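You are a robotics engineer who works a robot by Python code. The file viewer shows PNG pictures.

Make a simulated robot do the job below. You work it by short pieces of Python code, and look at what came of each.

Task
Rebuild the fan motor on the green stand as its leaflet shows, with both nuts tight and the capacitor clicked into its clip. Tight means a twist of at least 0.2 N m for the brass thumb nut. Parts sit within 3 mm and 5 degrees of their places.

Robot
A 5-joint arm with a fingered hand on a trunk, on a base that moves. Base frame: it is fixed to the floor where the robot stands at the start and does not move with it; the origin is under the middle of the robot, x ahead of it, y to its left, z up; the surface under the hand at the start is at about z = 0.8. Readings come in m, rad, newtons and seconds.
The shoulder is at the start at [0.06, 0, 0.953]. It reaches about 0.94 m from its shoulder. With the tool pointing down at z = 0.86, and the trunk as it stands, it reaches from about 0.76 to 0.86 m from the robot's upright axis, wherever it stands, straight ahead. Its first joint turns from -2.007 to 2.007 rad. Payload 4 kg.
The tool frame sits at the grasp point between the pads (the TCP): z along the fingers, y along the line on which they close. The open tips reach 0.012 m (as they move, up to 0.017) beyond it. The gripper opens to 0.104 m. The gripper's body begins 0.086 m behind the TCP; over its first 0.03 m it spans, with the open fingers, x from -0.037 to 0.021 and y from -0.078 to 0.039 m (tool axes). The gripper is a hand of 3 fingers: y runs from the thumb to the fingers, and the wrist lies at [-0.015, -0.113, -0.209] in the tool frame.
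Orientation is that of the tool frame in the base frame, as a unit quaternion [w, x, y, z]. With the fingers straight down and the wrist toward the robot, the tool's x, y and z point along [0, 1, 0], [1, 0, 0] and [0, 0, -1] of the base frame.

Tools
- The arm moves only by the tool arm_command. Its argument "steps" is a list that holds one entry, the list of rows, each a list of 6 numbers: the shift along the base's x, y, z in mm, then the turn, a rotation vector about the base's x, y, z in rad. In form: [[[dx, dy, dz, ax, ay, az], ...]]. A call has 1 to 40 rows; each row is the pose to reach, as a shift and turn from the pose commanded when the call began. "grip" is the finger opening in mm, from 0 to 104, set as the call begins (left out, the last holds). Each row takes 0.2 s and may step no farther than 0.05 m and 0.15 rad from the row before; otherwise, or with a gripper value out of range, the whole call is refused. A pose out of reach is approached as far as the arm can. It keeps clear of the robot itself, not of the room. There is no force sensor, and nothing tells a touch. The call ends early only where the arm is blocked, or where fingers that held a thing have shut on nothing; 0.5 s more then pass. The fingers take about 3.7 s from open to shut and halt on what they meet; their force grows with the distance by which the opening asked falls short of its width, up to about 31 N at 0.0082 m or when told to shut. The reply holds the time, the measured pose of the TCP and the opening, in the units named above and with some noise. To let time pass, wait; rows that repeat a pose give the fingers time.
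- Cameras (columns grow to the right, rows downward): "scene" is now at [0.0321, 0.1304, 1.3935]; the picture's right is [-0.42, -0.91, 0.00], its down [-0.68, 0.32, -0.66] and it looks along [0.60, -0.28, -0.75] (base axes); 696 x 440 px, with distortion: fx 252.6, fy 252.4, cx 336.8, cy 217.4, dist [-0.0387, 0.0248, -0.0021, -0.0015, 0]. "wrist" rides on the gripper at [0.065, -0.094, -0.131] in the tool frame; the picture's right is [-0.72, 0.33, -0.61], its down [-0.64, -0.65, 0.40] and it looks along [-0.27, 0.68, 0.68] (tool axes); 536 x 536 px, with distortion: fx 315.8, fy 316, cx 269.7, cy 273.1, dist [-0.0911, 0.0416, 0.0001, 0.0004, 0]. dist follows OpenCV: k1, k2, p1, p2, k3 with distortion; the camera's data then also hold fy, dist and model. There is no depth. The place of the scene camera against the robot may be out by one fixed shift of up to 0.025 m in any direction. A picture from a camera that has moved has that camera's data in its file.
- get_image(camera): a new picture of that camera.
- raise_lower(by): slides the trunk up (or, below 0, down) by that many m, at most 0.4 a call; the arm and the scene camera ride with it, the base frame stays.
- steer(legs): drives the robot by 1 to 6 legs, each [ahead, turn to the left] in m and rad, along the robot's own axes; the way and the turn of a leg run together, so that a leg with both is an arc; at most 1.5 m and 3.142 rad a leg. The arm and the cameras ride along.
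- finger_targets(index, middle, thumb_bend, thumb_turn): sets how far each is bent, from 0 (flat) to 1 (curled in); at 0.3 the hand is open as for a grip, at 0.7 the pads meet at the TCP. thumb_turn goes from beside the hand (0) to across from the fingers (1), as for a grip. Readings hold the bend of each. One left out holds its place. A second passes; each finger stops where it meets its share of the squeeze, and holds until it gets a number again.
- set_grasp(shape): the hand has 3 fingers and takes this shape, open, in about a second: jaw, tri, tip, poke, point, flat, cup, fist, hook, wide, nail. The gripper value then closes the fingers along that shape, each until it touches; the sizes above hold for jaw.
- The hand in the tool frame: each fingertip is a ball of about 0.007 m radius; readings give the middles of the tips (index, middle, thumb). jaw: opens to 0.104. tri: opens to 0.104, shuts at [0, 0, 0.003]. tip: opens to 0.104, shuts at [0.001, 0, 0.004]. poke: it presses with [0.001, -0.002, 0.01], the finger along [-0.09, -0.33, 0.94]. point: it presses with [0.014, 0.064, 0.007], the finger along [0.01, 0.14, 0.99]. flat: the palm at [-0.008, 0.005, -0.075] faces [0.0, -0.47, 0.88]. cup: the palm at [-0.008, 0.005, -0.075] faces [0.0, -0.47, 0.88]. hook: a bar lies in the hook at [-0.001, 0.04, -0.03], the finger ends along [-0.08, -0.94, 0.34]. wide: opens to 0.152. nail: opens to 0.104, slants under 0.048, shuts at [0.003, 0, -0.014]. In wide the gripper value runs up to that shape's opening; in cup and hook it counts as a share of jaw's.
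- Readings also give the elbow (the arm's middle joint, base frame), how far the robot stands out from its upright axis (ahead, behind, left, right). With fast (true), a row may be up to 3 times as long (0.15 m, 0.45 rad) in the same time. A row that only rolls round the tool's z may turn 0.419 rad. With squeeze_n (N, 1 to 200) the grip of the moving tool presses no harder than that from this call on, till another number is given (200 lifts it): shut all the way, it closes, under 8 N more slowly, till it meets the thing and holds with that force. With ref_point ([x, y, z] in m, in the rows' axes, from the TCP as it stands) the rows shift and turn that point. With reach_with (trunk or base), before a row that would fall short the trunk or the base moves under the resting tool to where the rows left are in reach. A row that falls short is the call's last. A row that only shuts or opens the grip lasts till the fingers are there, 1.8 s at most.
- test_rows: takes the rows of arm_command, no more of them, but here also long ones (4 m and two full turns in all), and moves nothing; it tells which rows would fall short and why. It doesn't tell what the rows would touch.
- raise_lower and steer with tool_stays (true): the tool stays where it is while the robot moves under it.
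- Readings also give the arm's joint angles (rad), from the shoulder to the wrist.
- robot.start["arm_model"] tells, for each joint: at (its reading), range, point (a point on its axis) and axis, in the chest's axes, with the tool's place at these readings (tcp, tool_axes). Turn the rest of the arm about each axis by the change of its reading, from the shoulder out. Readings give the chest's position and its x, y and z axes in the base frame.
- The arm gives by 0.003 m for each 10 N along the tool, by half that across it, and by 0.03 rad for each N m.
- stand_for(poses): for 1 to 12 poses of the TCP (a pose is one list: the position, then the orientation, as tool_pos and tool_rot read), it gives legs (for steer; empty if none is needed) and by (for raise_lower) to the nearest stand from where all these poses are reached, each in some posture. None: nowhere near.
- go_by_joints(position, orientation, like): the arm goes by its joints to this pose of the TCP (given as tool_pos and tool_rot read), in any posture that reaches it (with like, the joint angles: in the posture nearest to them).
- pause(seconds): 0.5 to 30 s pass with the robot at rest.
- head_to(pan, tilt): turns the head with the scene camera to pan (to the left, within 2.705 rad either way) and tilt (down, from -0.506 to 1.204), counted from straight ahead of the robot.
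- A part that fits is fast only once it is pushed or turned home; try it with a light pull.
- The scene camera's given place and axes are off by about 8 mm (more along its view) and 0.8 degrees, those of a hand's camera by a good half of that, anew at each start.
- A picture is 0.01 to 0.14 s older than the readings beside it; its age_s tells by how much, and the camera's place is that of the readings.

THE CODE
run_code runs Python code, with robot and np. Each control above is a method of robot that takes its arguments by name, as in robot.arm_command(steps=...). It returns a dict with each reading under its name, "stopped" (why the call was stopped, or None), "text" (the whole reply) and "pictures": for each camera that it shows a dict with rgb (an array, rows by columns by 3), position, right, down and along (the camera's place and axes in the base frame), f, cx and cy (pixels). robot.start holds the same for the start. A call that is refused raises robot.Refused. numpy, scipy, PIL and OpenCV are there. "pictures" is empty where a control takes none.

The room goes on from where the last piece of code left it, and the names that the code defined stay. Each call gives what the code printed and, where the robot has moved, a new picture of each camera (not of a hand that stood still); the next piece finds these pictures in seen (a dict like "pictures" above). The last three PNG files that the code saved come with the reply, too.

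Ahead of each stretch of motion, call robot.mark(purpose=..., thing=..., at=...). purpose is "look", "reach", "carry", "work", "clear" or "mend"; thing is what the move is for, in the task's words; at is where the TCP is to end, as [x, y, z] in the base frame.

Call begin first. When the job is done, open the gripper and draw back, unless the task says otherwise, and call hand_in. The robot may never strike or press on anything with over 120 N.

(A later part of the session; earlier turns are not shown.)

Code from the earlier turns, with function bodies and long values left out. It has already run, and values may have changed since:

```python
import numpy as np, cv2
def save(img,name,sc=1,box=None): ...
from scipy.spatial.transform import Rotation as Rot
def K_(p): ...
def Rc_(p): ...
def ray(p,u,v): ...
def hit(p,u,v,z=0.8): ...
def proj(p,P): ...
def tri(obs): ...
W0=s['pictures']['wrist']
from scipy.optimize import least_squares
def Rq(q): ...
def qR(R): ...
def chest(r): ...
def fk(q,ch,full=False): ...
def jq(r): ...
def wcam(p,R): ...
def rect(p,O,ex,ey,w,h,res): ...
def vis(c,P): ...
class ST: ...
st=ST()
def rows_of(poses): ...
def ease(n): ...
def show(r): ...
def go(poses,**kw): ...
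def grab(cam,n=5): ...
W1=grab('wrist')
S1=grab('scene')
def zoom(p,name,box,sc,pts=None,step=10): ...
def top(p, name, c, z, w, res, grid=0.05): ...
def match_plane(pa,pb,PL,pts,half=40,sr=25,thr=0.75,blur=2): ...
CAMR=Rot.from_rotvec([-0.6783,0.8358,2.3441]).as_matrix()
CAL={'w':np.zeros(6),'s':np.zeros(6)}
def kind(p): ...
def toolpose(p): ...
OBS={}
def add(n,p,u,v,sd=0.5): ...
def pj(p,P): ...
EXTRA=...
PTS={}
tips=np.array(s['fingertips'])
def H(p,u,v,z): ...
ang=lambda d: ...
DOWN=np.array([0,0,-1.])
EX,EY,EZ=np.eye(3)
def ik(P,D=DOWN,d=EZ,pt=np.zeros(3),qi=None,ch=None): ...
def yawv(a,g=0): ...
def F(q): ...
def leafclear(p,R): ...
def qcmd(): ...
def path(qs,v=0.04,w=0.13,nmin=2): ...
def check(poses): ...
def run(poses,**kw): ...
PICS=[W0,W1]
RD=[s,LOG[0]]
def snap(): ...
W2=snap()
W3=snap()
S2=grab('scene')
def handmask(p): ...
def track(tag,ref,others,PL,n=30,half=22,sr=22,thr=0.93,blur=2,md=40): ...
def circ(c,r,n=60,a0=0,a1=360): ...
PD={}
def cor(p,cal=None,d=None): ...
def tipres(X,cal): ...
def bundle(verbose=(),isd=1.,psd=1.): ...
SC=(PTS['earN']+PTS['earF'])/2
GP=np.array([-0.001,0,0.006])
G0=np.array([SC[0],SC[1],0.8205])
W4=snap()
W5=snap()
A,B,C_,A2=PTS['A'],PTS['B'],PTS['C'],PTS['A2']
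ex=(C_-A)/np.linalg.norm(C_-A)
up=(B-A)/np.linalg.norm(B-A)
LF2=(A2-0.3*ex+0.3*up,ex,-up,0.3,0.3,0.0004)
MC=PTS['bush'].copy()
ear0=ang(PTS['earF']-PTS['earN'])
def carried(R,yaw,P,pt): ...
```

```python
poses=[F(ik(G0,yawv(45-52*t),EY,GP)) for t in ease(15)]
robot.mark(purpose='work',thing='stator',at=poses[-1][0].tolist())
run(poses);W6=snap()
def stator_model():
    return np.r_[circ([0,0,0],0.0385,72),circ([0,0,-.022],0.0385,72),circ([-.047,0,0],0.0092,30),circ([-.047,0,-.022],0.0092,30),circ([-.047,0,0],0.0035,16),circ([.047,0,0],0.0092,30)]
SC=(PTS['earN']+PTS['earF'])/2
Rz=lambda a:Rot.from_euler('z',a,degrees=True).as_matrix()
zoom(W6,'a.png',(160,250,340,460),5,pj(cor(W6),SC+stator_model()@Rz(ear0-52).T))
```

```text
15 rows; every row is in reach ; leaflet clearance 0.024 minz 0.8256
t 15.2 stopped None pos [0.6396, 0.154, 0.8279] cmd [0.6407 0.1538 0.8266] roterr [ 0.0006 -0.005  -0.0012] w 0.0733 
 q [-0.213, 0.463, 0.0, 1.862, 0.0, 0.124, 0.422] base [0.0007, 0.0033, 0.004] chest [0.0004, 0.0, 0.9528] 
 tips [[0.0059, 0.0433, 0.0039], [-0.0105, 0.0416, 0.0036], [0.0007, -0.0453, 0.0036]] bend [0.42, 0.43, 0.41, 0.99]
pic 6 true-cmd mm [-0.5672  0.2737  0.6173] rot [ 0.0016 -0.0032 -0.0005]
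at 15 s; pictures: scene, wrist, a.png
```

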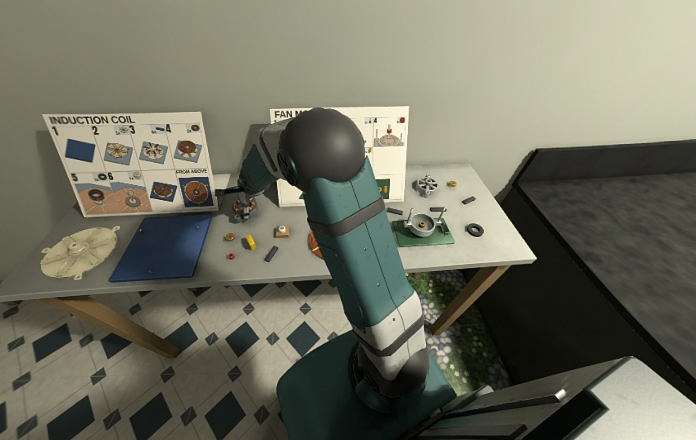

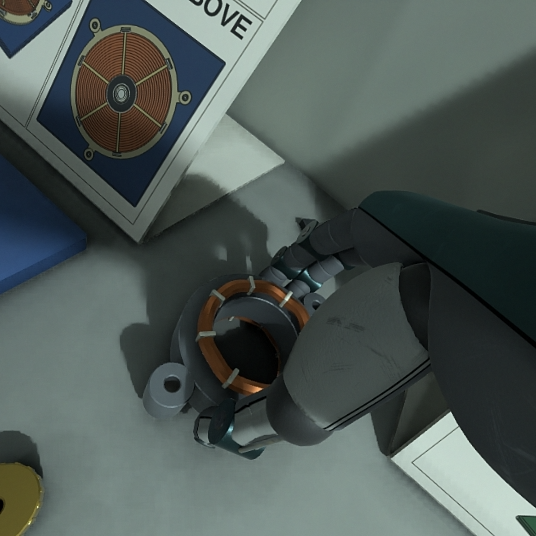

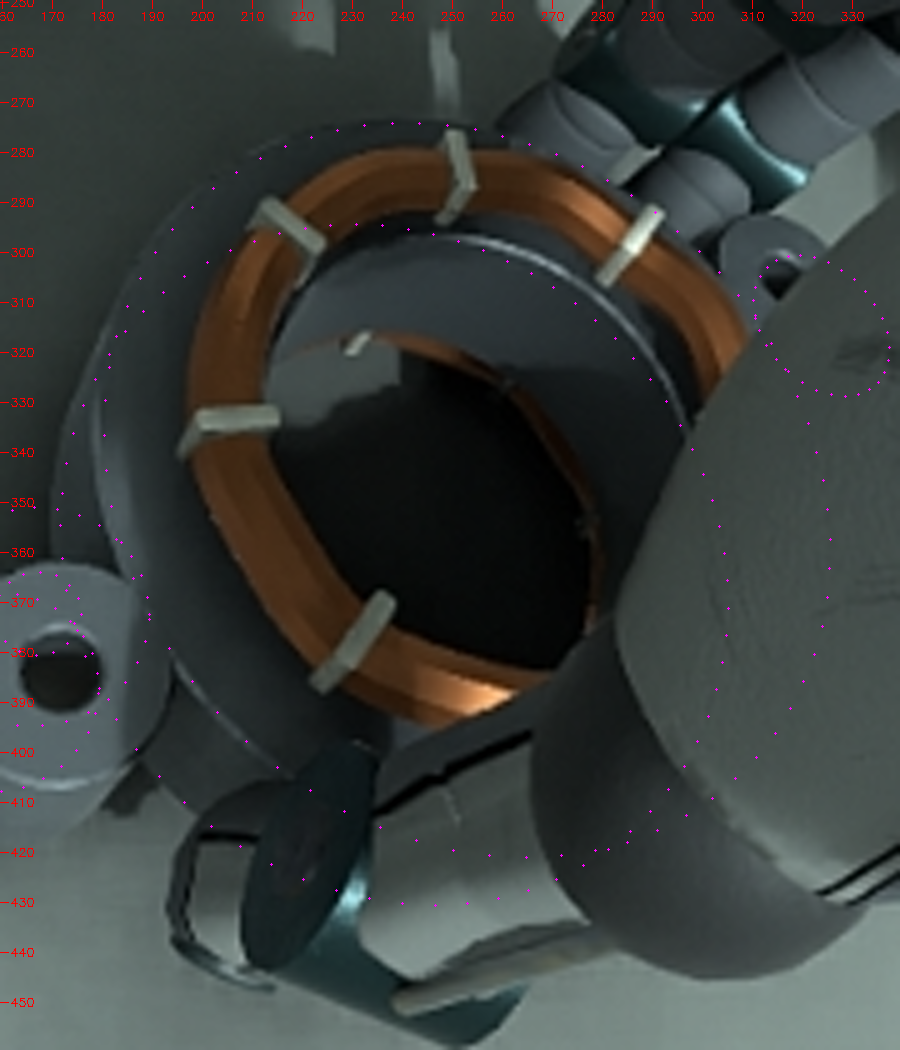

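```python
def bright(p,g=0.6):
    q=dict(p);q['rgb']=(255*(p['rgb']/255.)**g).astype(np.uint8);return q
a=H(W6,171.5,382.7,SC[2]);b=H(W6,316,305.3,SC[2]);print(a,b,(a+b)/2,np.linalg.norm(a-b),ang(b-a))
zoom(bright(W6),'a.png',(130,260,340,440),6,pj(cor(W6),(a+b)/2+stator_model()@Rz(ang(b-a)).T))
for D_ in(0,-6,-8,-10):
    q=ik(G0,yawv(-7+D_),EY,GP);print(D_,carried(F(q)[1],ang(b-a)+D_*0.9,[MC[0],MC[1],0.93],GP),leafclear(*F(q)))
```

```text
[0.6036 0.1843 0.8322] [0.6753 0.1254 0.8322] [0.6395 0.1549 0.8322] 0.09283219968540825 -39.356113920191966
0 (np.float64(-103.5052726913361), array([ 0.9076, -0.2336,  2.3673,  0.3171,  0.4234])) 0.06429340341452966
-6 (np.float64(-109.06659225249174), array([ 0.9164, -0.2542,  2.4076,  0.2634,  0.5532])) 0.055160315790710554
-8 (np.float64(-110.91631488096091), array([ 0.9192, -0.2619,  2.4236,  0.2407,  0.5977])) 0.052176005153004815
-10 (np.float64(-112.76381194217302), array([ 0.9218, -0.27  ,  2.4411,  0.2152,  0.6429])) 0.04924170063062555
at 15 s; pictures: a.png
```

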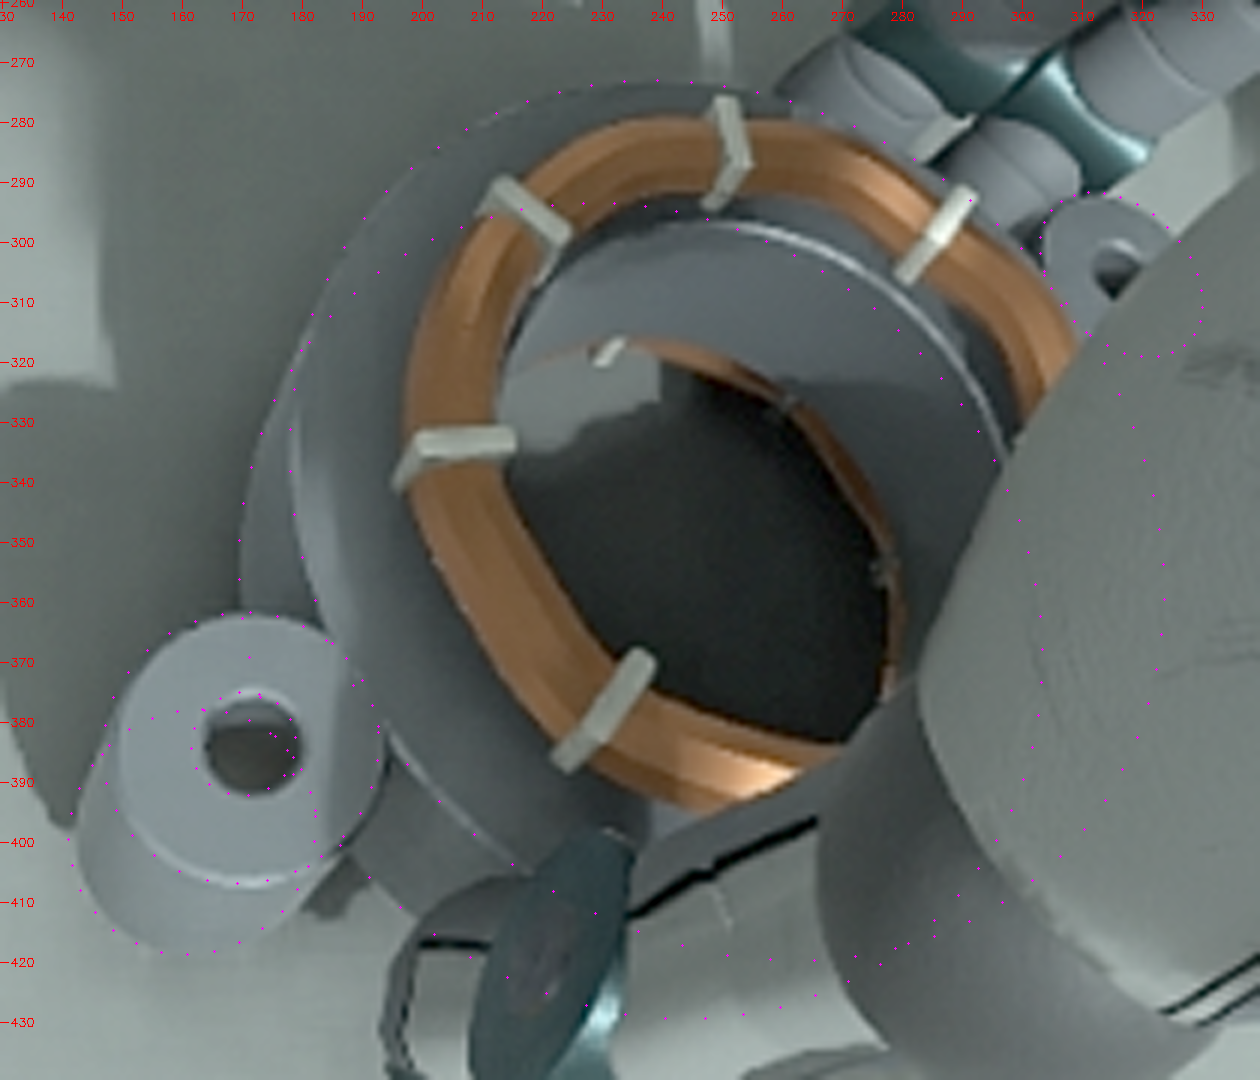

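```python
poses=[F(ik(G0,yawv(-7-7.2*t),EY,GP)) for t in ease(4)]
run(poses);W7=snap()
zoom(bright(W7),'a.png',(130,260,340,440),6,pj(cor(W7),(a+b)/2+stator_model()@Rz(-46.3).T))
```

```text
4 rows; every row is in reach ; leaflet clearance 0.053 minz 0.8264
t 16.2 stopped None pos [0.6395, 0.1537, 0.8281] cmd [0.6405 0.1531 0.8264] roterr [-0.0037  0.002   0.0041] w 0.0736 
 q [-0.206, 0.452, 0.0, 1.909, 0.0, 0.049, 0.578] base [0.0007, 0.0033, 0.004] chest [0.0003, 0.0, 0.9528] 
 tips [[0.0059, 0.0433, 0.0039], [-0.0105, 0.0416, 0.0036], [-0.0005, -0.0463, 0.0027]] bend [0.42, 0.43, 0.41, 0.99]
pic 7 true-cmd mm [-0.776   2.0023  1.4542] rot [-0.0018  0.0017  0.0022]
at 16 s; pictures: scene, wrist, a.png
```

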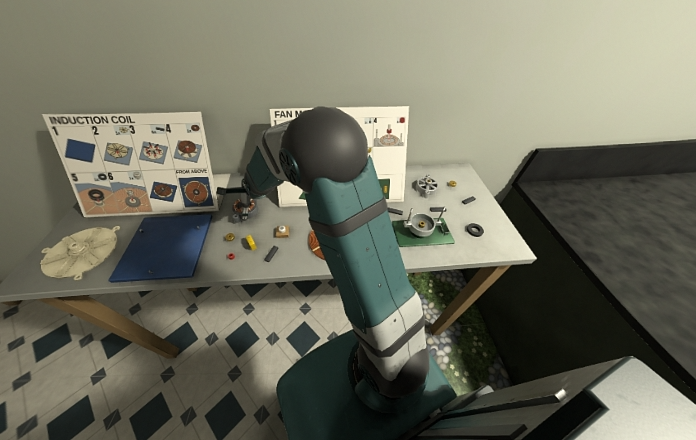

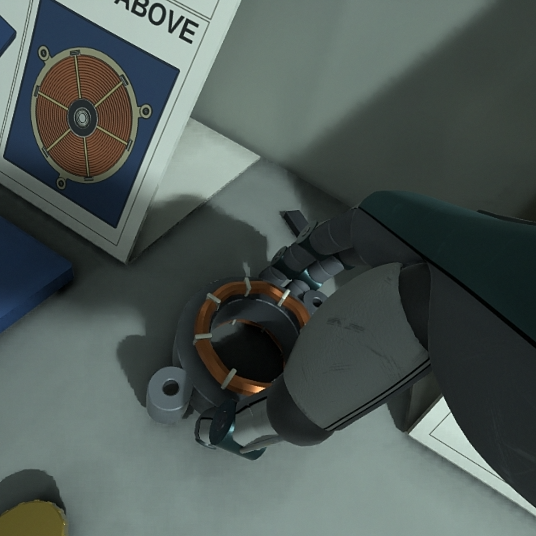

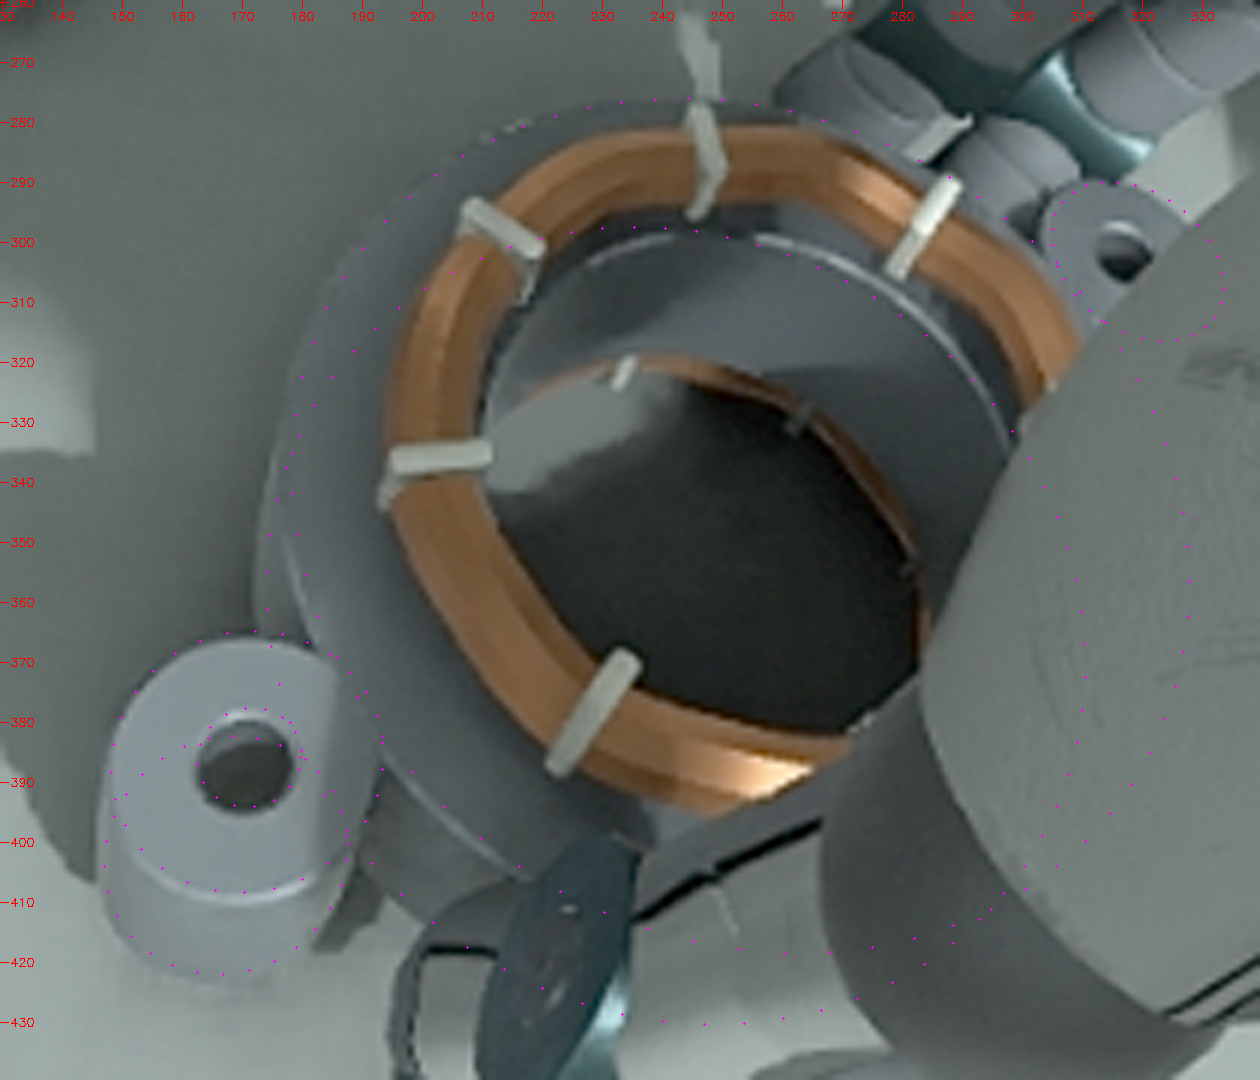

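```python
a=H(W7,170,386.7,SC[2]);b=H(W7,316.7,301.5,SC[2]);print((a+b)/2,np.linalg.norm(a-b),ang(b-a),carried(toolpose(W7)[1],ang(b-a),[MC[0],MC[1],0.93],GP))
robot.mark(purpose='reach',thing='stator',at=st.p.tolist())
go([F(ik(G0,yawv(-15.2),EY,GP))]*3,grip=55,squeeze_n=22);W8=snap()
zoom(bright(W8),'a.png',(130,260,340,440),6,pj(cor(W8),(a+b)/2+stator_model()@Rz(-46.3).T))
```

```text
[0.6394 0.1559 0.8322] 0.09369666769995723 -45.34789786108969 (np.float64(-109.69540105291819), array([ 0.9176, -0.2577,  2.415 ,  0.2531,  0.5775]))
t 17.0 stopped None pos [0.6392, 0.1534, 0.8266] cmd [0.6405 0.1531 0.8264] roterr [-0.0025 -0.0056  0.0039] w 0.0706 
 q [-0.204, 0.45, 0.0, 1.92, 0.0, 0.026, 0.597] base [0.0007, 0.0033, 0.004] chest [0.0003, 0.0, 0.9528] 
 tips [[0.0064, 0.0405, 0.004], [-0.0116, 0.0411, 0.0041], [0.0013, -0.0446, 0.003]] bend [0.44, 0.44, 0.43, 0.99]
pic 8 true-cmd mm [0.5188 0.1848 0.1502] rot [-0.0008 -0.005   0.0034]
at 17 s; pictures: scene, wrist, a.png
```

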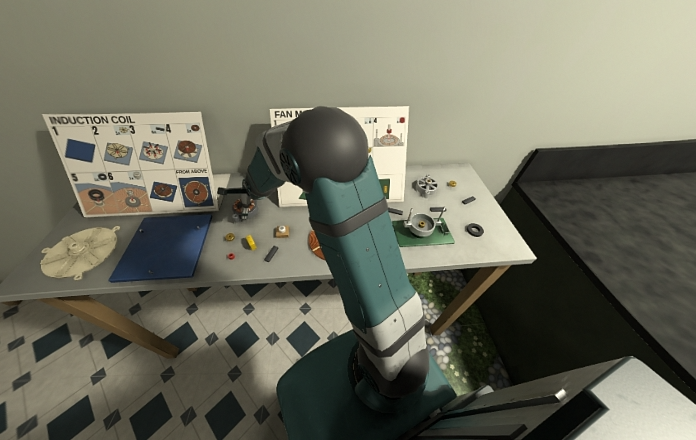

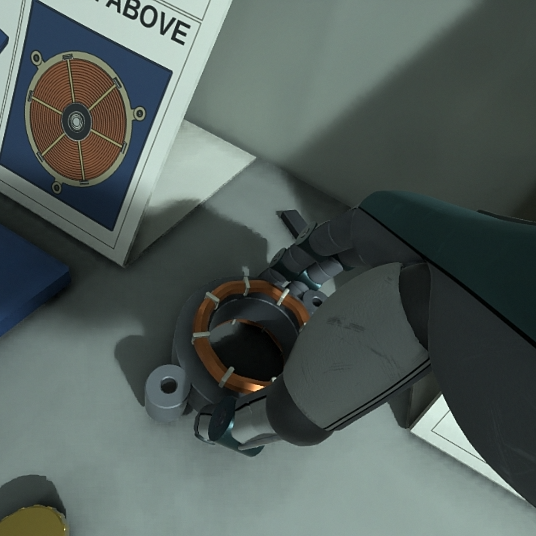

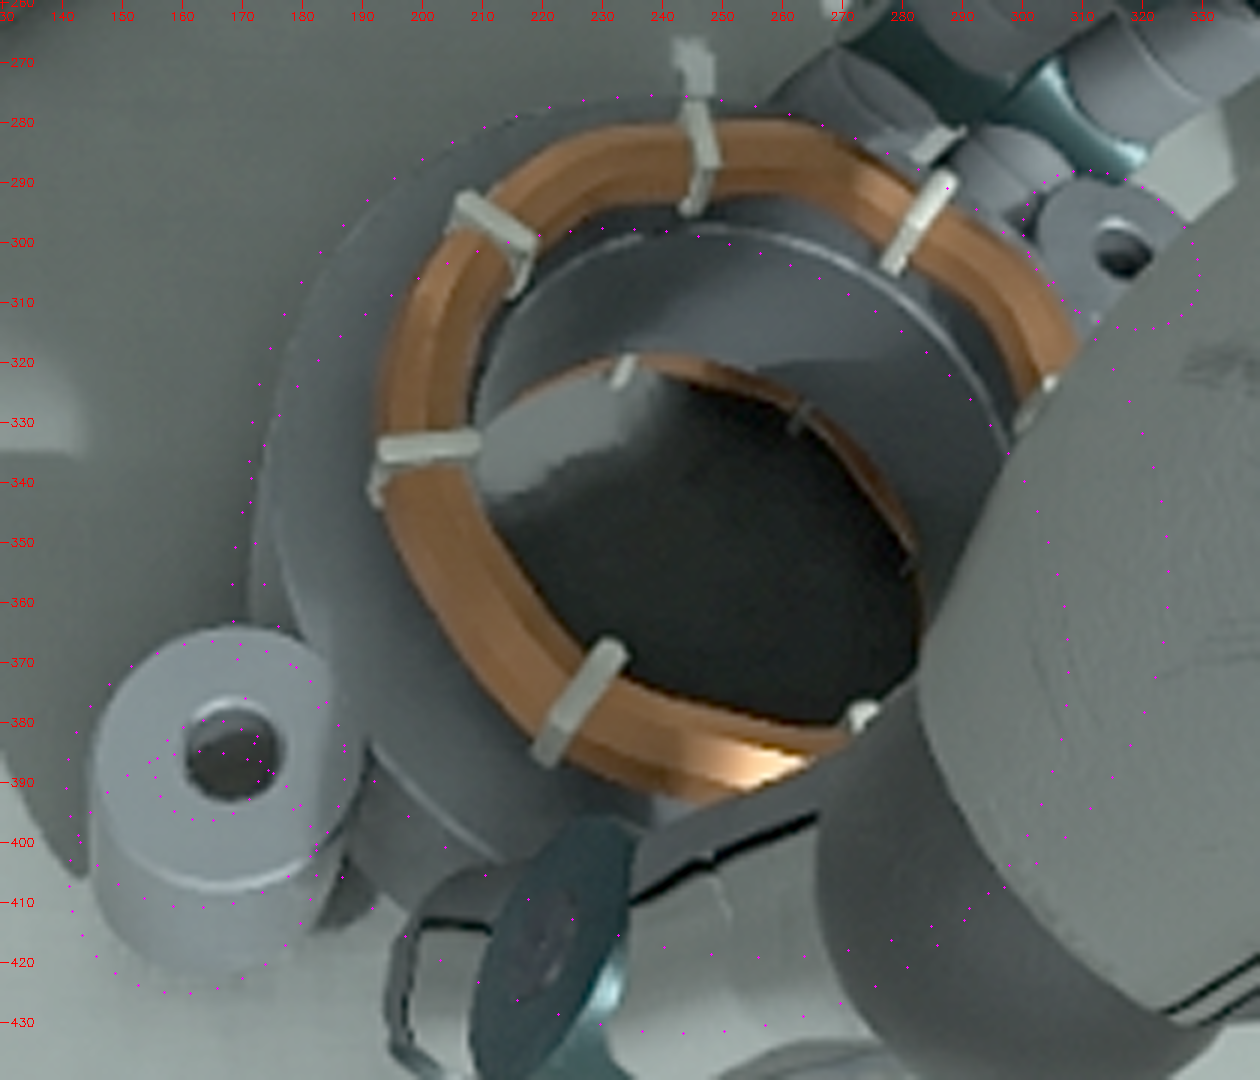

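```python
def inhand_two(W,uv1,uv2,L=0.094):
    from scipy.optimize import brentq
    z=brentq(lambda z:np.linalg.norm(H(W,*uv1,z)-H(W,*uv2,z))-L,W['position'][2]-0.3,W['position'][2]-0.03);a=H(W,*uv1,z);b=H(W,*uv2,z);print('world',(a+b)/2,ang(b-a));p,R=toolpose(W)
    return R.T@((a+b)/2-p),R.T@Rz(ang(b-a))
hp,hR=inhand_two(W8,(168.2,384.6),(316.2,300.8));print(hp)
def place_q(P,hp,hR,axis=EZ): return ik(P,axis,hR[:,2],hp)
def freeview(p,R,P,extra=None):
    c=wcam(p,R);uv=pj(cor(c),P);v=vis(c,np.array(P))
    if extra is not None:
        hull=cv2.convexHull(pj(cor(c),p+extra@R.T).astype('f'));v&=np.array([cv2.pointPolygonTest(hull,(float(a),float(b)),True)<-5 for a,b in uv])
    return v,uv
SM=hp+stator_model()@hR.T
TG=[PTS['sLt'],PTS['sRt'],PTS['bush']]
for P in([0.42,-0.1,0.98],[0.40,-0.15,0.98],[0.39,-0.19,0.97],[0.38,-0.22,0.97],[0.42,-0.22,0.97],[0.41,-0.27,0.97],[0.39,-0.3,0.97],[0.335,-0.305,0.96]):
    q=place_q(P,hp,hR);p,R=F(q);v,uv=freeview(p,R,TG,SM);print(P,q,v,uv.round().tolist(),round(leafclear(p,R),3),round(ang(R@hR[:,0]),2))
```

```text
world [0.6414 0.1545 0.8305] -46.75233527037877
[ 0.0027  0.0001 -0.0031]
[0.42, -0.1, 0.98] [ 0.3609 -0.443   2.4396  0.3994  0.5993] [False False  True] [[434.0, 389.0], [508.0, 385.0], [427.0, 410.0]] 0.142 -79.19
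[0.4, -0.15, 0.98] [ 0.506  -0.45    2.4444  0.4018  0.5993] [False False False] [[374.0, 368.0], [449.0, 354.0], [376.0, 388.0]] 0.146 -87.51
[0.39, -0.19, 0.97] [ 0.6108 -0.4055  2.4438  0.3579  0.5993] [False False False] [[336.0, 366.0], [418.0, 341.0], [345.0, 383.0]] 0.139 -93.51
[0.38, -0.22, 0.97] [ 0.6891 -0.3795  2.4252  0.3504  0.5993] [False False False] [[300.0, 373.0], [388.0, 338.0], [316.0, 385.0]] 0.14 -98.0
[0.42, -0.22, 0.97] [ 0.6284 -0.2688  2.3388  0.3261  0.5993] [False False False] [[342.0, 424.0], [430.0, 384.0], [350.0, 427.0]] 0.106 -94.52
[0.41, -0.27, 0.97] [ 0.7333 -0.2057  2.284   0.3178  0.5993] [False False False] [[289.0, 461.0], [390.0, 398.0], [309.0, 448.0]] 0.101 -100.53
[0.39, -0.3, 0.97] [ 0.8134 -0.1936  2.273   0.3167  0.5993] [False False False] [[237.0, 477.0], [349.0, 398.0], [271.0, 454.0]] 0.114 -105.12
[0.335, -0.305, 0.96] [ 0.9193 -0.291   2.3876  0.2995  0.5993] [False False False] [[163.0, 418.0], [286.0, 340.0], [216.0, 407.0]] 0.163 -111.19
at 17 s; pictures: none, as the robot has not moved
```

```python
MC=(PTS['sLt']+PTS['sRt'])/2;print(MC)
print(place_q([MC[0],MC[1],0.877],hp,hR))
Ph=np.array([MC[0]+0.006,MC[1]-0.018,0.96]);p,R=F(place_q(Ph,hp,hR));print(freeview(p,R,TG,SM))
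c0=st.p+st.R@hp
qs=[place_q(P,hp,hR) for P in(c0+[0,0,0.03],[0.585,0.11,0.93],[0.50,-0.08,0.96],[0.43,-0.22,0.96],Ph)]
robot.mark(purpose='carry',thing='stator',at=F(place_q([MC[0],MC[1],0.877],hp,hR))[0].tolist())
run(path(qs,v=0.03));W9=snap()
zoom(bright(W9,0.8),'a.png',(60,260,340,536),4.5,pj(cor(W9),TG))
```

```text
[ 0.3354 -0.3047  0.9103]
[ 0.9181 -0.1243  2.5168  0.0036  0.5993]
(array([ True, False, False]), array([[149.6879, 456.4727],
       [281.576 , 363.7287],
       [209.0206, 432.1026]]))
25 rows; every row is in reach ; leaflet clearance 0.053 minz 0.8311
t 22.5 stopped None pos [0.3392, -0.3226, 0.9568] cmd [ 0.3401 -0.3228  0.9561] roterr [0.003  0.0032 0.0022] w 0.0676 
 q [0.934, -0.237, 0.0, 2.339, 0.0, 0.298, 0.597] base [0.0007, 0.0033, 0.004] chest [0.0005, -0.0003, 0.9528] 
 tips [[0.0068, 0.0425, 0.0039], [-0.011, 0.0343, 0.0041], [0.0048, -0.0432, 0.0019]] bend [0.43, 0.5, 0.44, 0.96]
pic 9 true-cmd mm [-1.6223  0.0654  0.7006] rot [0.0039 0.0019 0.0005]
at 22 s; pictures: scene, wrist, a.png
```

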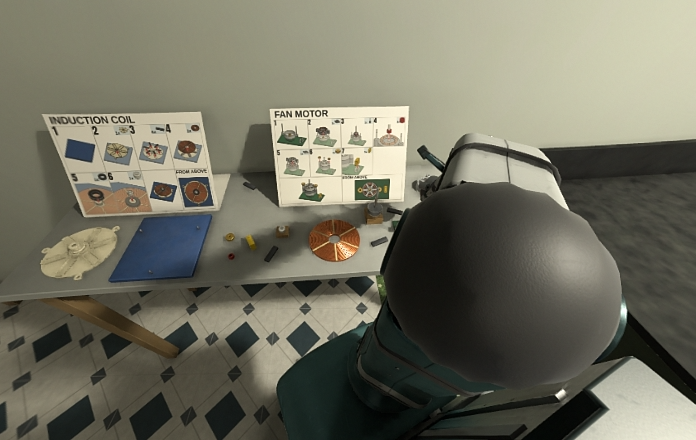

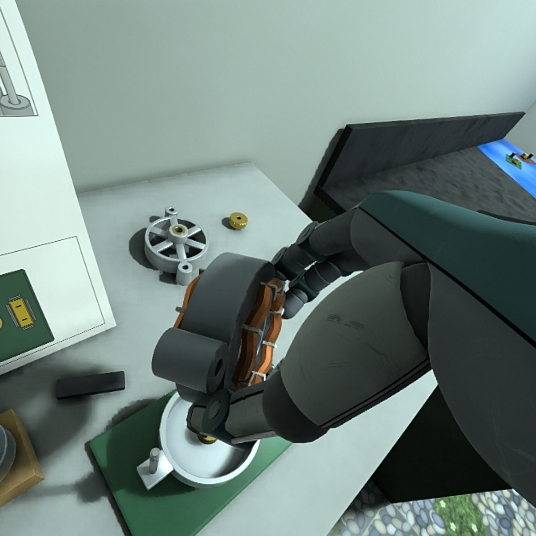

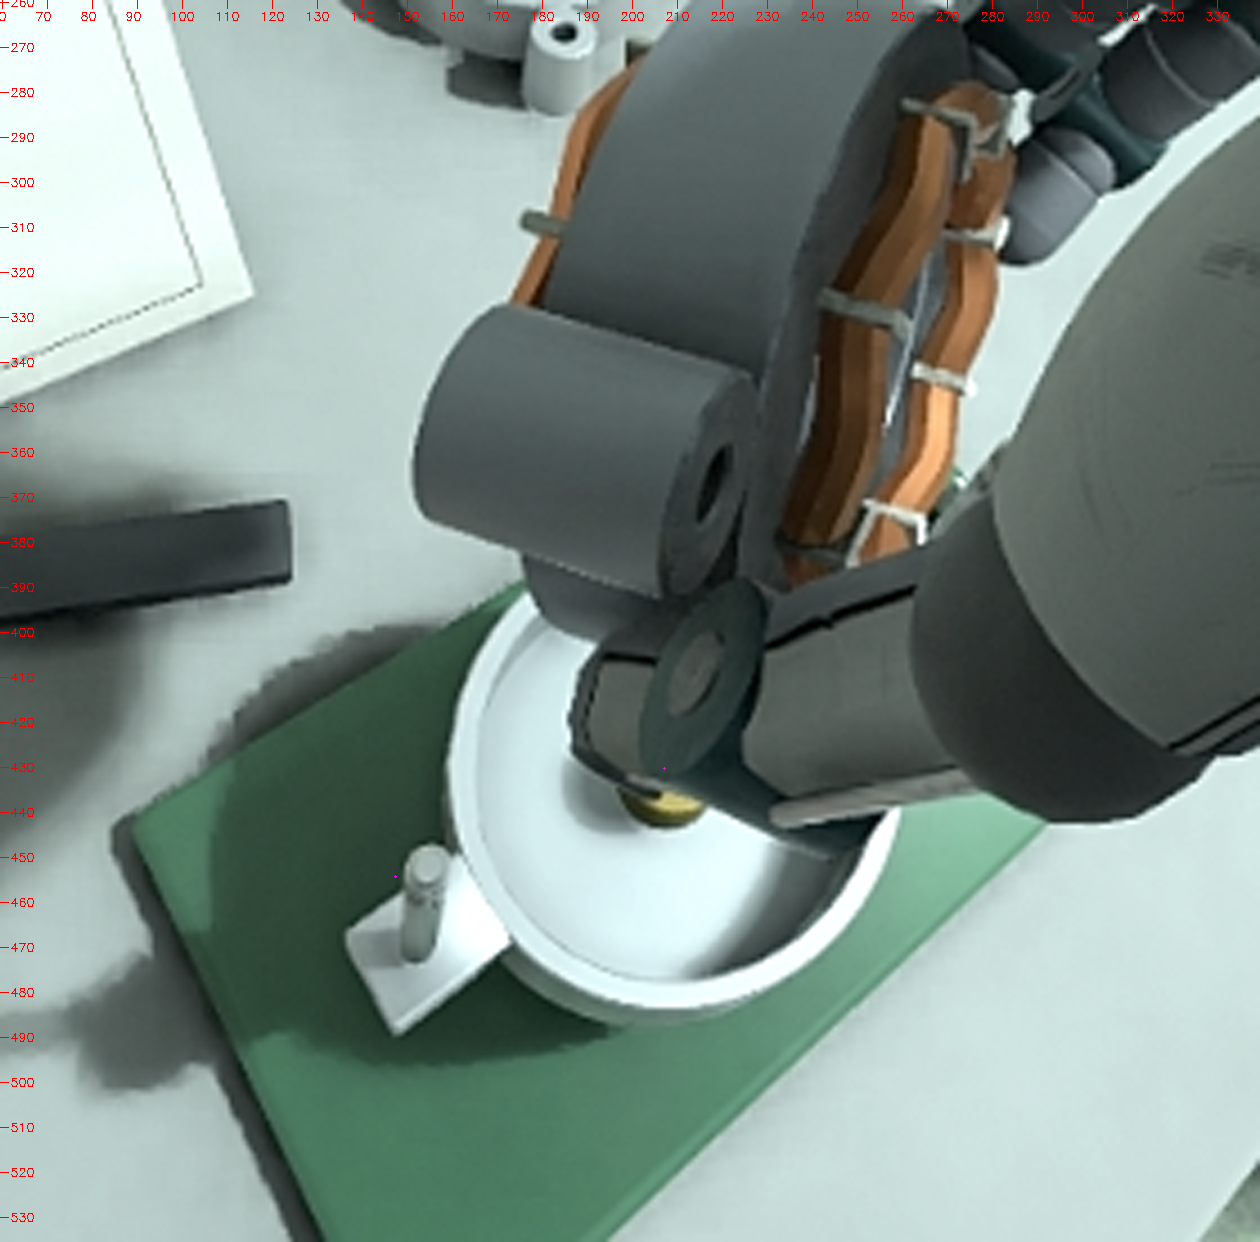

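```python
S4=grab('scene')
save(np.hstack([bright(S1)['rgb'][175:235,350:400],bright(S4)['rgb'][175:235,350:400]]),'a.png',12)
zoom(W9,'b.png',(130,190,260,300),9)
from scipy.ndimage import map_coordinates
def fit_pts(W,pairs,curves,p0,R0,prior=None):
    c=cor(W)
    def f(x):
        R=Rot.from_rotvec(x[3:]).as_matrix()@R0;p=p0+x[:3];o=[]
        for X,uv in pairs:o+=list(pj(c,p+R@np.array(X))[0]-uv)
        for C,uvs in curves:
            U=pj(c,p+C@R.T);T=np.roll(U,-1,0)-U
            for uv in uvs:
                t=np.clip(((uv-U)*T).sum(1)/(T*T).sum(1),0,1);d=uv-U-T*t[:,None];i=np.argmin((d*d).sum(1));o.append(np.linalg.norm(d[i])*np.sign(T[i,0]*d[i,1]-T[i,1]*d[i,0]))
        if prior is not None:o+=list(x/prior)
        return np.array(o)
    r=least_squares(f,np.zeros(6),x_scale=[.001]*3+[.02]*3);print('res',np.round(r.fun,1));return p0+r.x[:3],Rot.from_rotvec(r.x[3:]).as_matrix()@R0
p,R=toolpose(W9);Rr=Rot.from_rotvec(R[:,1]*np.radians(62)).as_matrix()
R0=Rr@R@hR;p0=p+R@np.array([.005,0,.003])+Rr@R@(hp-[.005,0,.003])
sp,sR=fit_pts(W9,[([-.047,0,0],(217.7,366.5))],[(circ([0,0,0],.0385),[(230,335),(236,308),(246,284),(258,267)]),(circ([0,0,-.022],.0385),[(181,327),(188,302),(200,276),(177,390),(183,398)]),(circ([-.047,0,-.022],.0092),[(151.3,363),(155,346),(165,332),(154,373)]),(circ([-.047,0,0],.0092),[(207,375),(212,355),(222,343),(210,391)])],p0,R0)
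print(sp,sR,'tilt',np.degrees(np.arccos(sR[2,2])),'tips in stator',(p+np.array(st.r['fingertips'])@R.T-sp)@sR)
X=sp+stator_model()@sR.T;print('lowest',X[np.argmin(X[:,2])])
zoom(bright(W9),'c.png',(130,240,320,440),5.5,pj(cor(W9),X))
```

```text
res [-0.9 -0.1 -0.4  1.1  0.5 -0.3 -1.1 -0.4  0.2  0.9 -0.5  0.5  0.6  0.1 -0.4 -0.2  0.4 -0.7 -0.1]
[ 0.3412 -0.325   0.9542] [[-0.0455  0.3896 -0.9199]
 [-0.785  -0.5834 -0.2082]
 [-0.6178  0.7127  0.3324]] tilt 70.58775838892998 tips in stator [[ 0.0285  0.0282 -0.0026]
 [ 0.0294  0.0133  0.0101]
 [-0.0373 -0.0268 -0.004 ]]
lowest [ 0.3489 -0.3227  0.9105]
at 22 s; pictures: a.png, b.png, c.png
```

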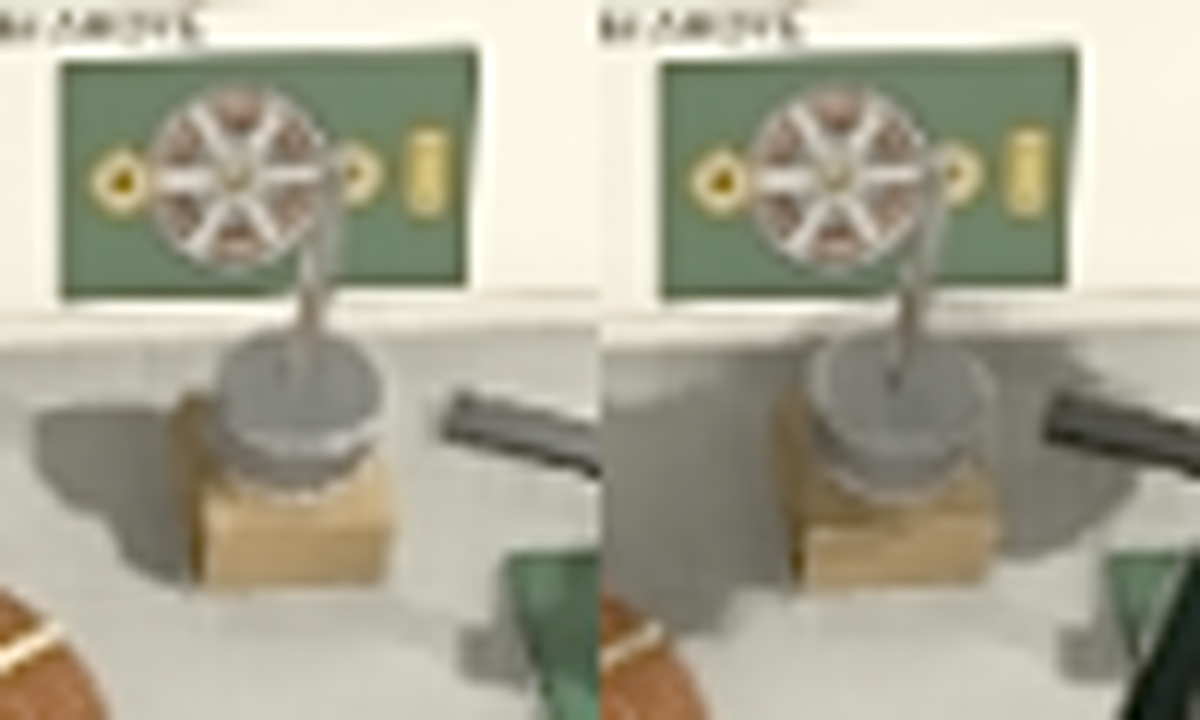

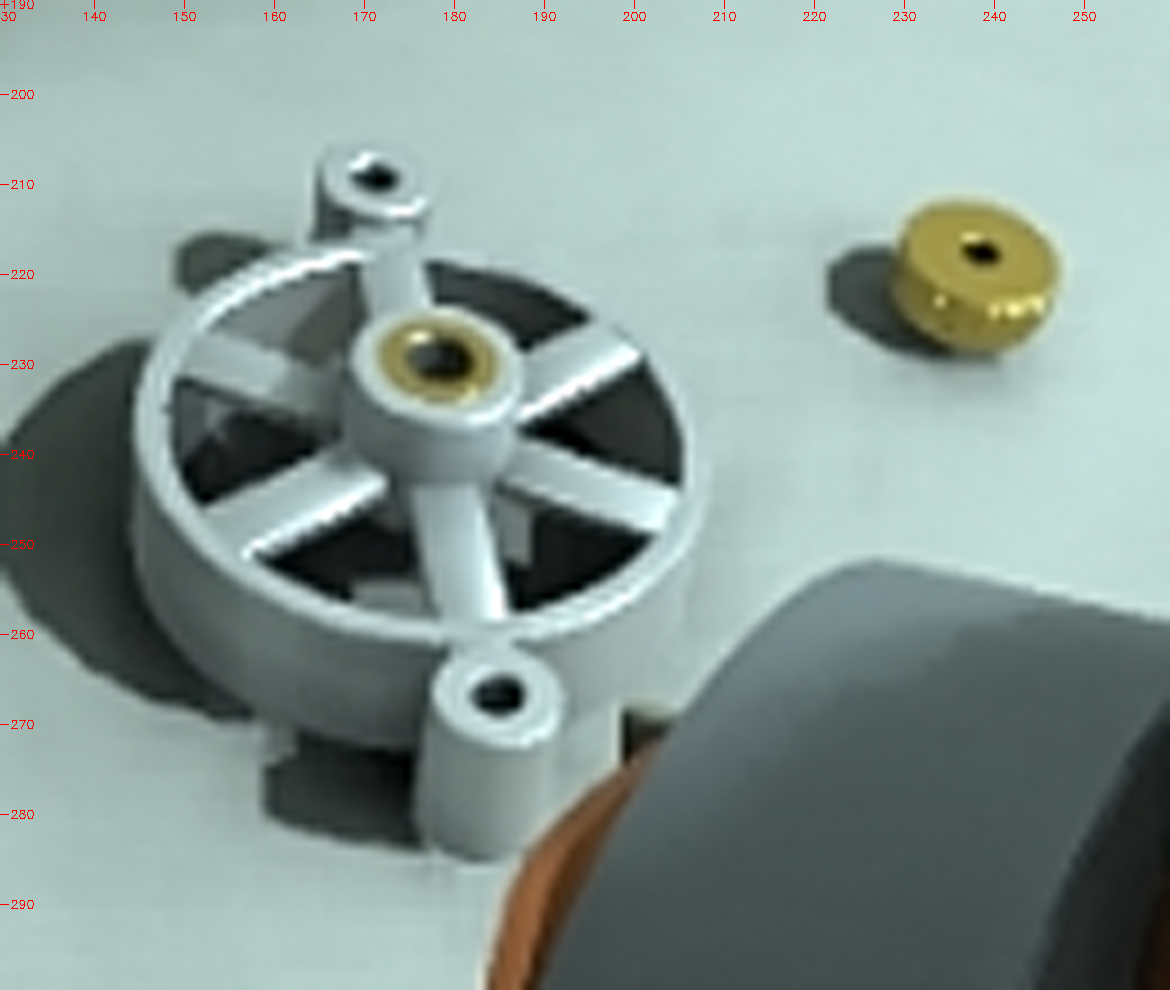

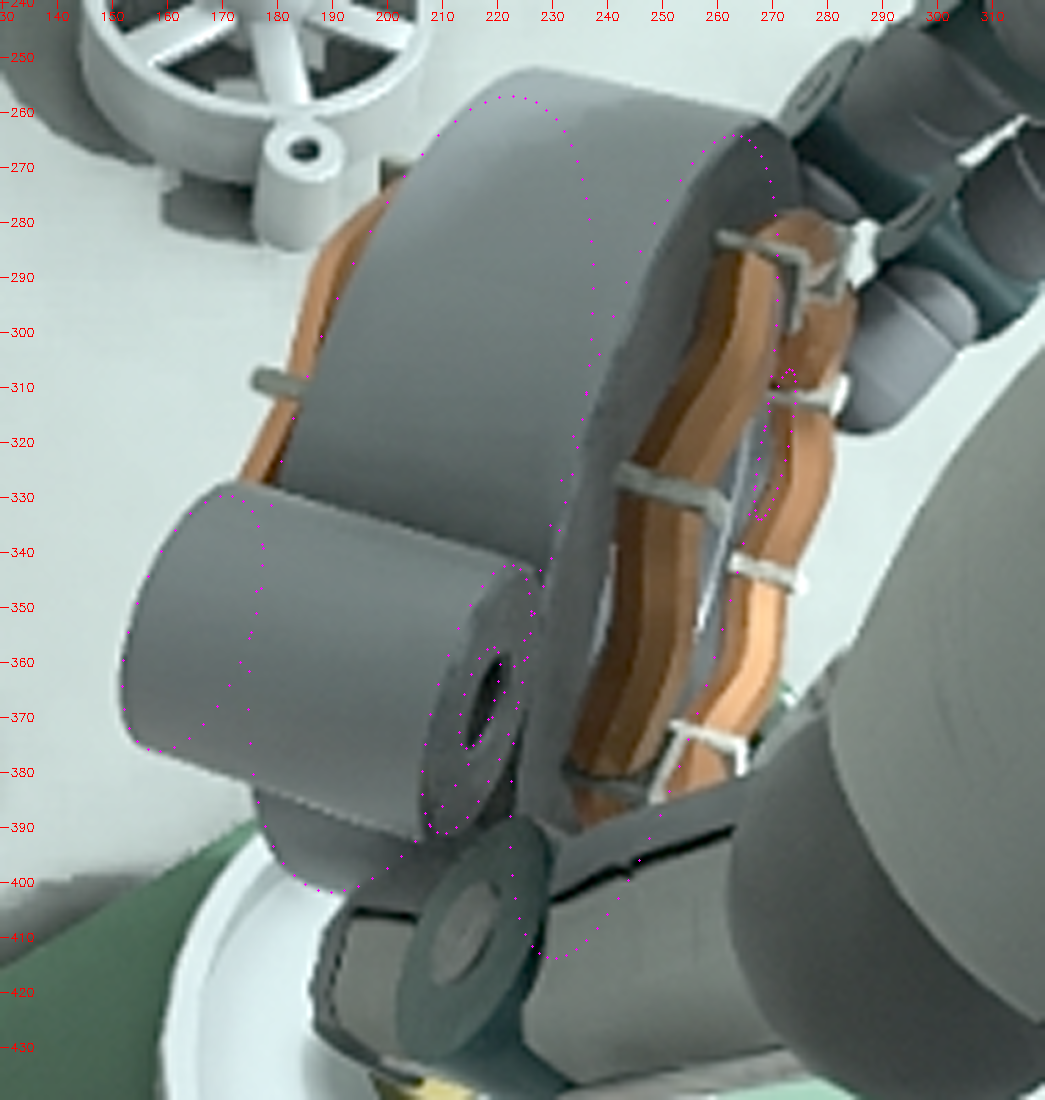

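```python
OBS.pop('rtop');add('rtop',W1,164,237,0.7);add('rtop',S1,377.5,187.5,1.5)
for n,o in dict(bellhub=[(W9,177.8,228.8)],nut2=[(W9,238,217)],bN=[(W9,184.5,266.2),(W1,179.6,351.6)],bF=[(W9,170.8,208.8),(W1,220.3,360)],sLt=[(W9,154,451.7)],C=[(W9,115.3,324.6)]).items():
    for p,u,v in o: add(n,p,u,v,0.4)
EXTRA.append(lambda X,cal:list((X['rtop']-X['rbase'])[:2]/0.001)+list((X['sRt']-X['sRb'])[:2]/0.0005)+[(X['bN'][2]-X['bF'][2])/.0003,(X['sRt'][2]-X['sLt'][2])/.0003,(X['earN'][2]-X['earF'][2])/.0003]+[(np.linalg.norm(X[a]-X[b])-np.linalg.norm(X['earN']-X['earF']))/.0002 for a,b in(('bN','bF'),('sLt','sRt'))])
A,B,C_,A2=PTS['A'],PTS['B'],PTS['C'],PTS['A2'];ex=(C_-A)/np.linalg.norm(C_-A);up=(B-A)/np.linalg.norm(B-A)
LF2=(A2-0.3*ex+0.3*up,ex,-up,0.3,0.3,0.0004);LF=(A+0.3*up,ex,-up,0.42,0.3,0.0004)
for k in [k for k in OBS if k[:2]=='f1']: OBS.pop(k)
track(1,W2,[W0,W3,W4,W6,W8],LF2,30);track(3,W9,[W1],LF,6,md=25,thr=0.9)
bundle(['earN','earF','bush','sRb','sRt','sLt','bellhub','nut2','bN','bF','rtop','rbase','C','bar2','bar4'],0.5,3)
top(cor(W1),'a.png',(0.32,-0.45),0.803,0.4,0.0004,0.025)
sp,sR=fit_pts(W9,[([-.047,0,0],(217.7,366.5))],[(circ([0,0,0],.0385),[(230,335),(236,308),(246,284),(258,267),(266,261),(273.5,271)]),(circ([0,0,-.022],.0385),[(181,327),(188,302),(200,276),(177,390),(183,398),(214,258),(226,251.5)]),(circ([-.047,0,-.022],.0092),[(151.3,363),(155,346),(165,332),(154,373)]),(circ([-.047,0,0],.0092),[(207,375),(212,355),(222,343),(210,391)])],sp,sR)
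p,R=toolpose(W9);print(sp,'tilt',np.degrees(np.arccos(sR[2,2])),'tips in stator',(p+np.array(st.r['fingertips'])@R.T-sp)@sR)
print('before',(np.array(RD[8]['fingertips'])-hp)@hR)
```

```text
1 28
3 1
w [ 0.002  -0.0007  0.0089 -0.0012  0.011   0.0004] sd [0.0008 0.0007 0.0017 0.0021 0.0022 0.0019] 
 i [ 0.     -0.0014 -0.0006  0.0003  0.0004] [0.0017 0.0018 0.0018 0.002  0.0015] cost 41.7 rms [0.39, 0.41, 0.2, 0.38, 0.17, 0.13, 0.12, 0.34, 0.05, 0.04]
  C [ 0.4634 -0.3398  0.806 ] [0.0014 0.0014 0.0026] [[-0.2, -0.0], [0.0, -0.2], [0.1, -0.0]]
  bar2 [ 0.3533 -0.1758  0.8054] [0.0012 0.0011 0.0033] [[0.1, 0.3], [0.1, -0.0]]
  bellhub [ 0.4868 -0.4556  0.8401] [0.003  0.0044 0.0054] [[-0.3, -0.1], [0.1, -0.1], [0.1, 0.0]]
  rbase [ 0.4433 -0.2072  0.8564] [0.0019 0.0014 0.0046] [[-0.1, 0.1], [0.1, 0.1]]
  earN [0.5906 0.1486 0.8335] [0.0015 0.0005 0.0017] [[-0.1, -0.1], [-0.1, 0.0], [0.2, 0.2], [0.1, 0.2], [0.0, -0.2]]
  earF [0.6833 0.1576 0.8335] [0.0018 0.0006 0.0017] [[-0.3, -0.1], [-0.1, 0.3], [0.1, 0.0]]
  bush [ 0.333  -0.3044  0.8485] [0.0013 0.0024 0.0054] [[-0.0, 0.1], [-0.2, -0.0]]
  nut2 [ 0.462  -0.5562  0.8144] [0.0028 0.0064 0.0061] [[0.1, -0.0], [0.0, -0.2], [0.0, 0.0]]
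  bar4 [ 0.3832 -0.4214  0.811 ] [0.002  0.0043 0.0068] [[0.0, -0.3], [0.6, -0.0]]
  sRb [ 0.3175 -0.3492  0.8535] [0.0011 0.0015 0.0035] [[0.2, 0.1], [-0.0, 0.3]]
  sRt [ 0.3175 -0.3492  0.9104] [0.0011 0.0014 0.0031] [[-0.1, 0.2], [0.0, -0.1]]
  sLt [ 0.35   -0.2619  0.9104] [0.0009 0.0011 0.0031] [[-0.5, 0.5], [0.0, 0.3], [-0.1, -0.0]]
  rtop [ 0.4434 -0.2073  0.9334] [0.002  0.0014 0.0052] [[-0.1, -0.1], [0.4, -0.4]]
  bN [ 0.4524 -0.4272  0.8273] [0.0016 0.0024 0.0034] [[-0.0, 0.2], [0.0, 0.0]]
  bF [ 0.5235 -0.4874  0.8272] [0.0019 0.0026 0.0033] [[-0.0, -0.0], [0.2, 0.1]]
res [-0.5 -0.   0.4  2.   1.4 -0.4 -0.1  0.8 -1.3 -0.7 -0.5  1.6  1.3 -0.1  1.7 -0.4 -0.3 -1.  -0.6 -0.1  0.8 -0.6 -0.5]
[ 0.341  -0.3231  0.9582] tilt 70.96528521572567 tips in stator [[ 0.033   0.0257 -0.0044]
 [ 0.0337  0.011   0.0085]
 [-0.034  -0.0277 -0.0044]]
before [[ 0.0312  0.0265 -0.0049]
 [ 0.0404  0.0127 -0.0119]
 [-0.0385 -0.0226 -0.0064]]
at 22 s; pictures: a.png
```

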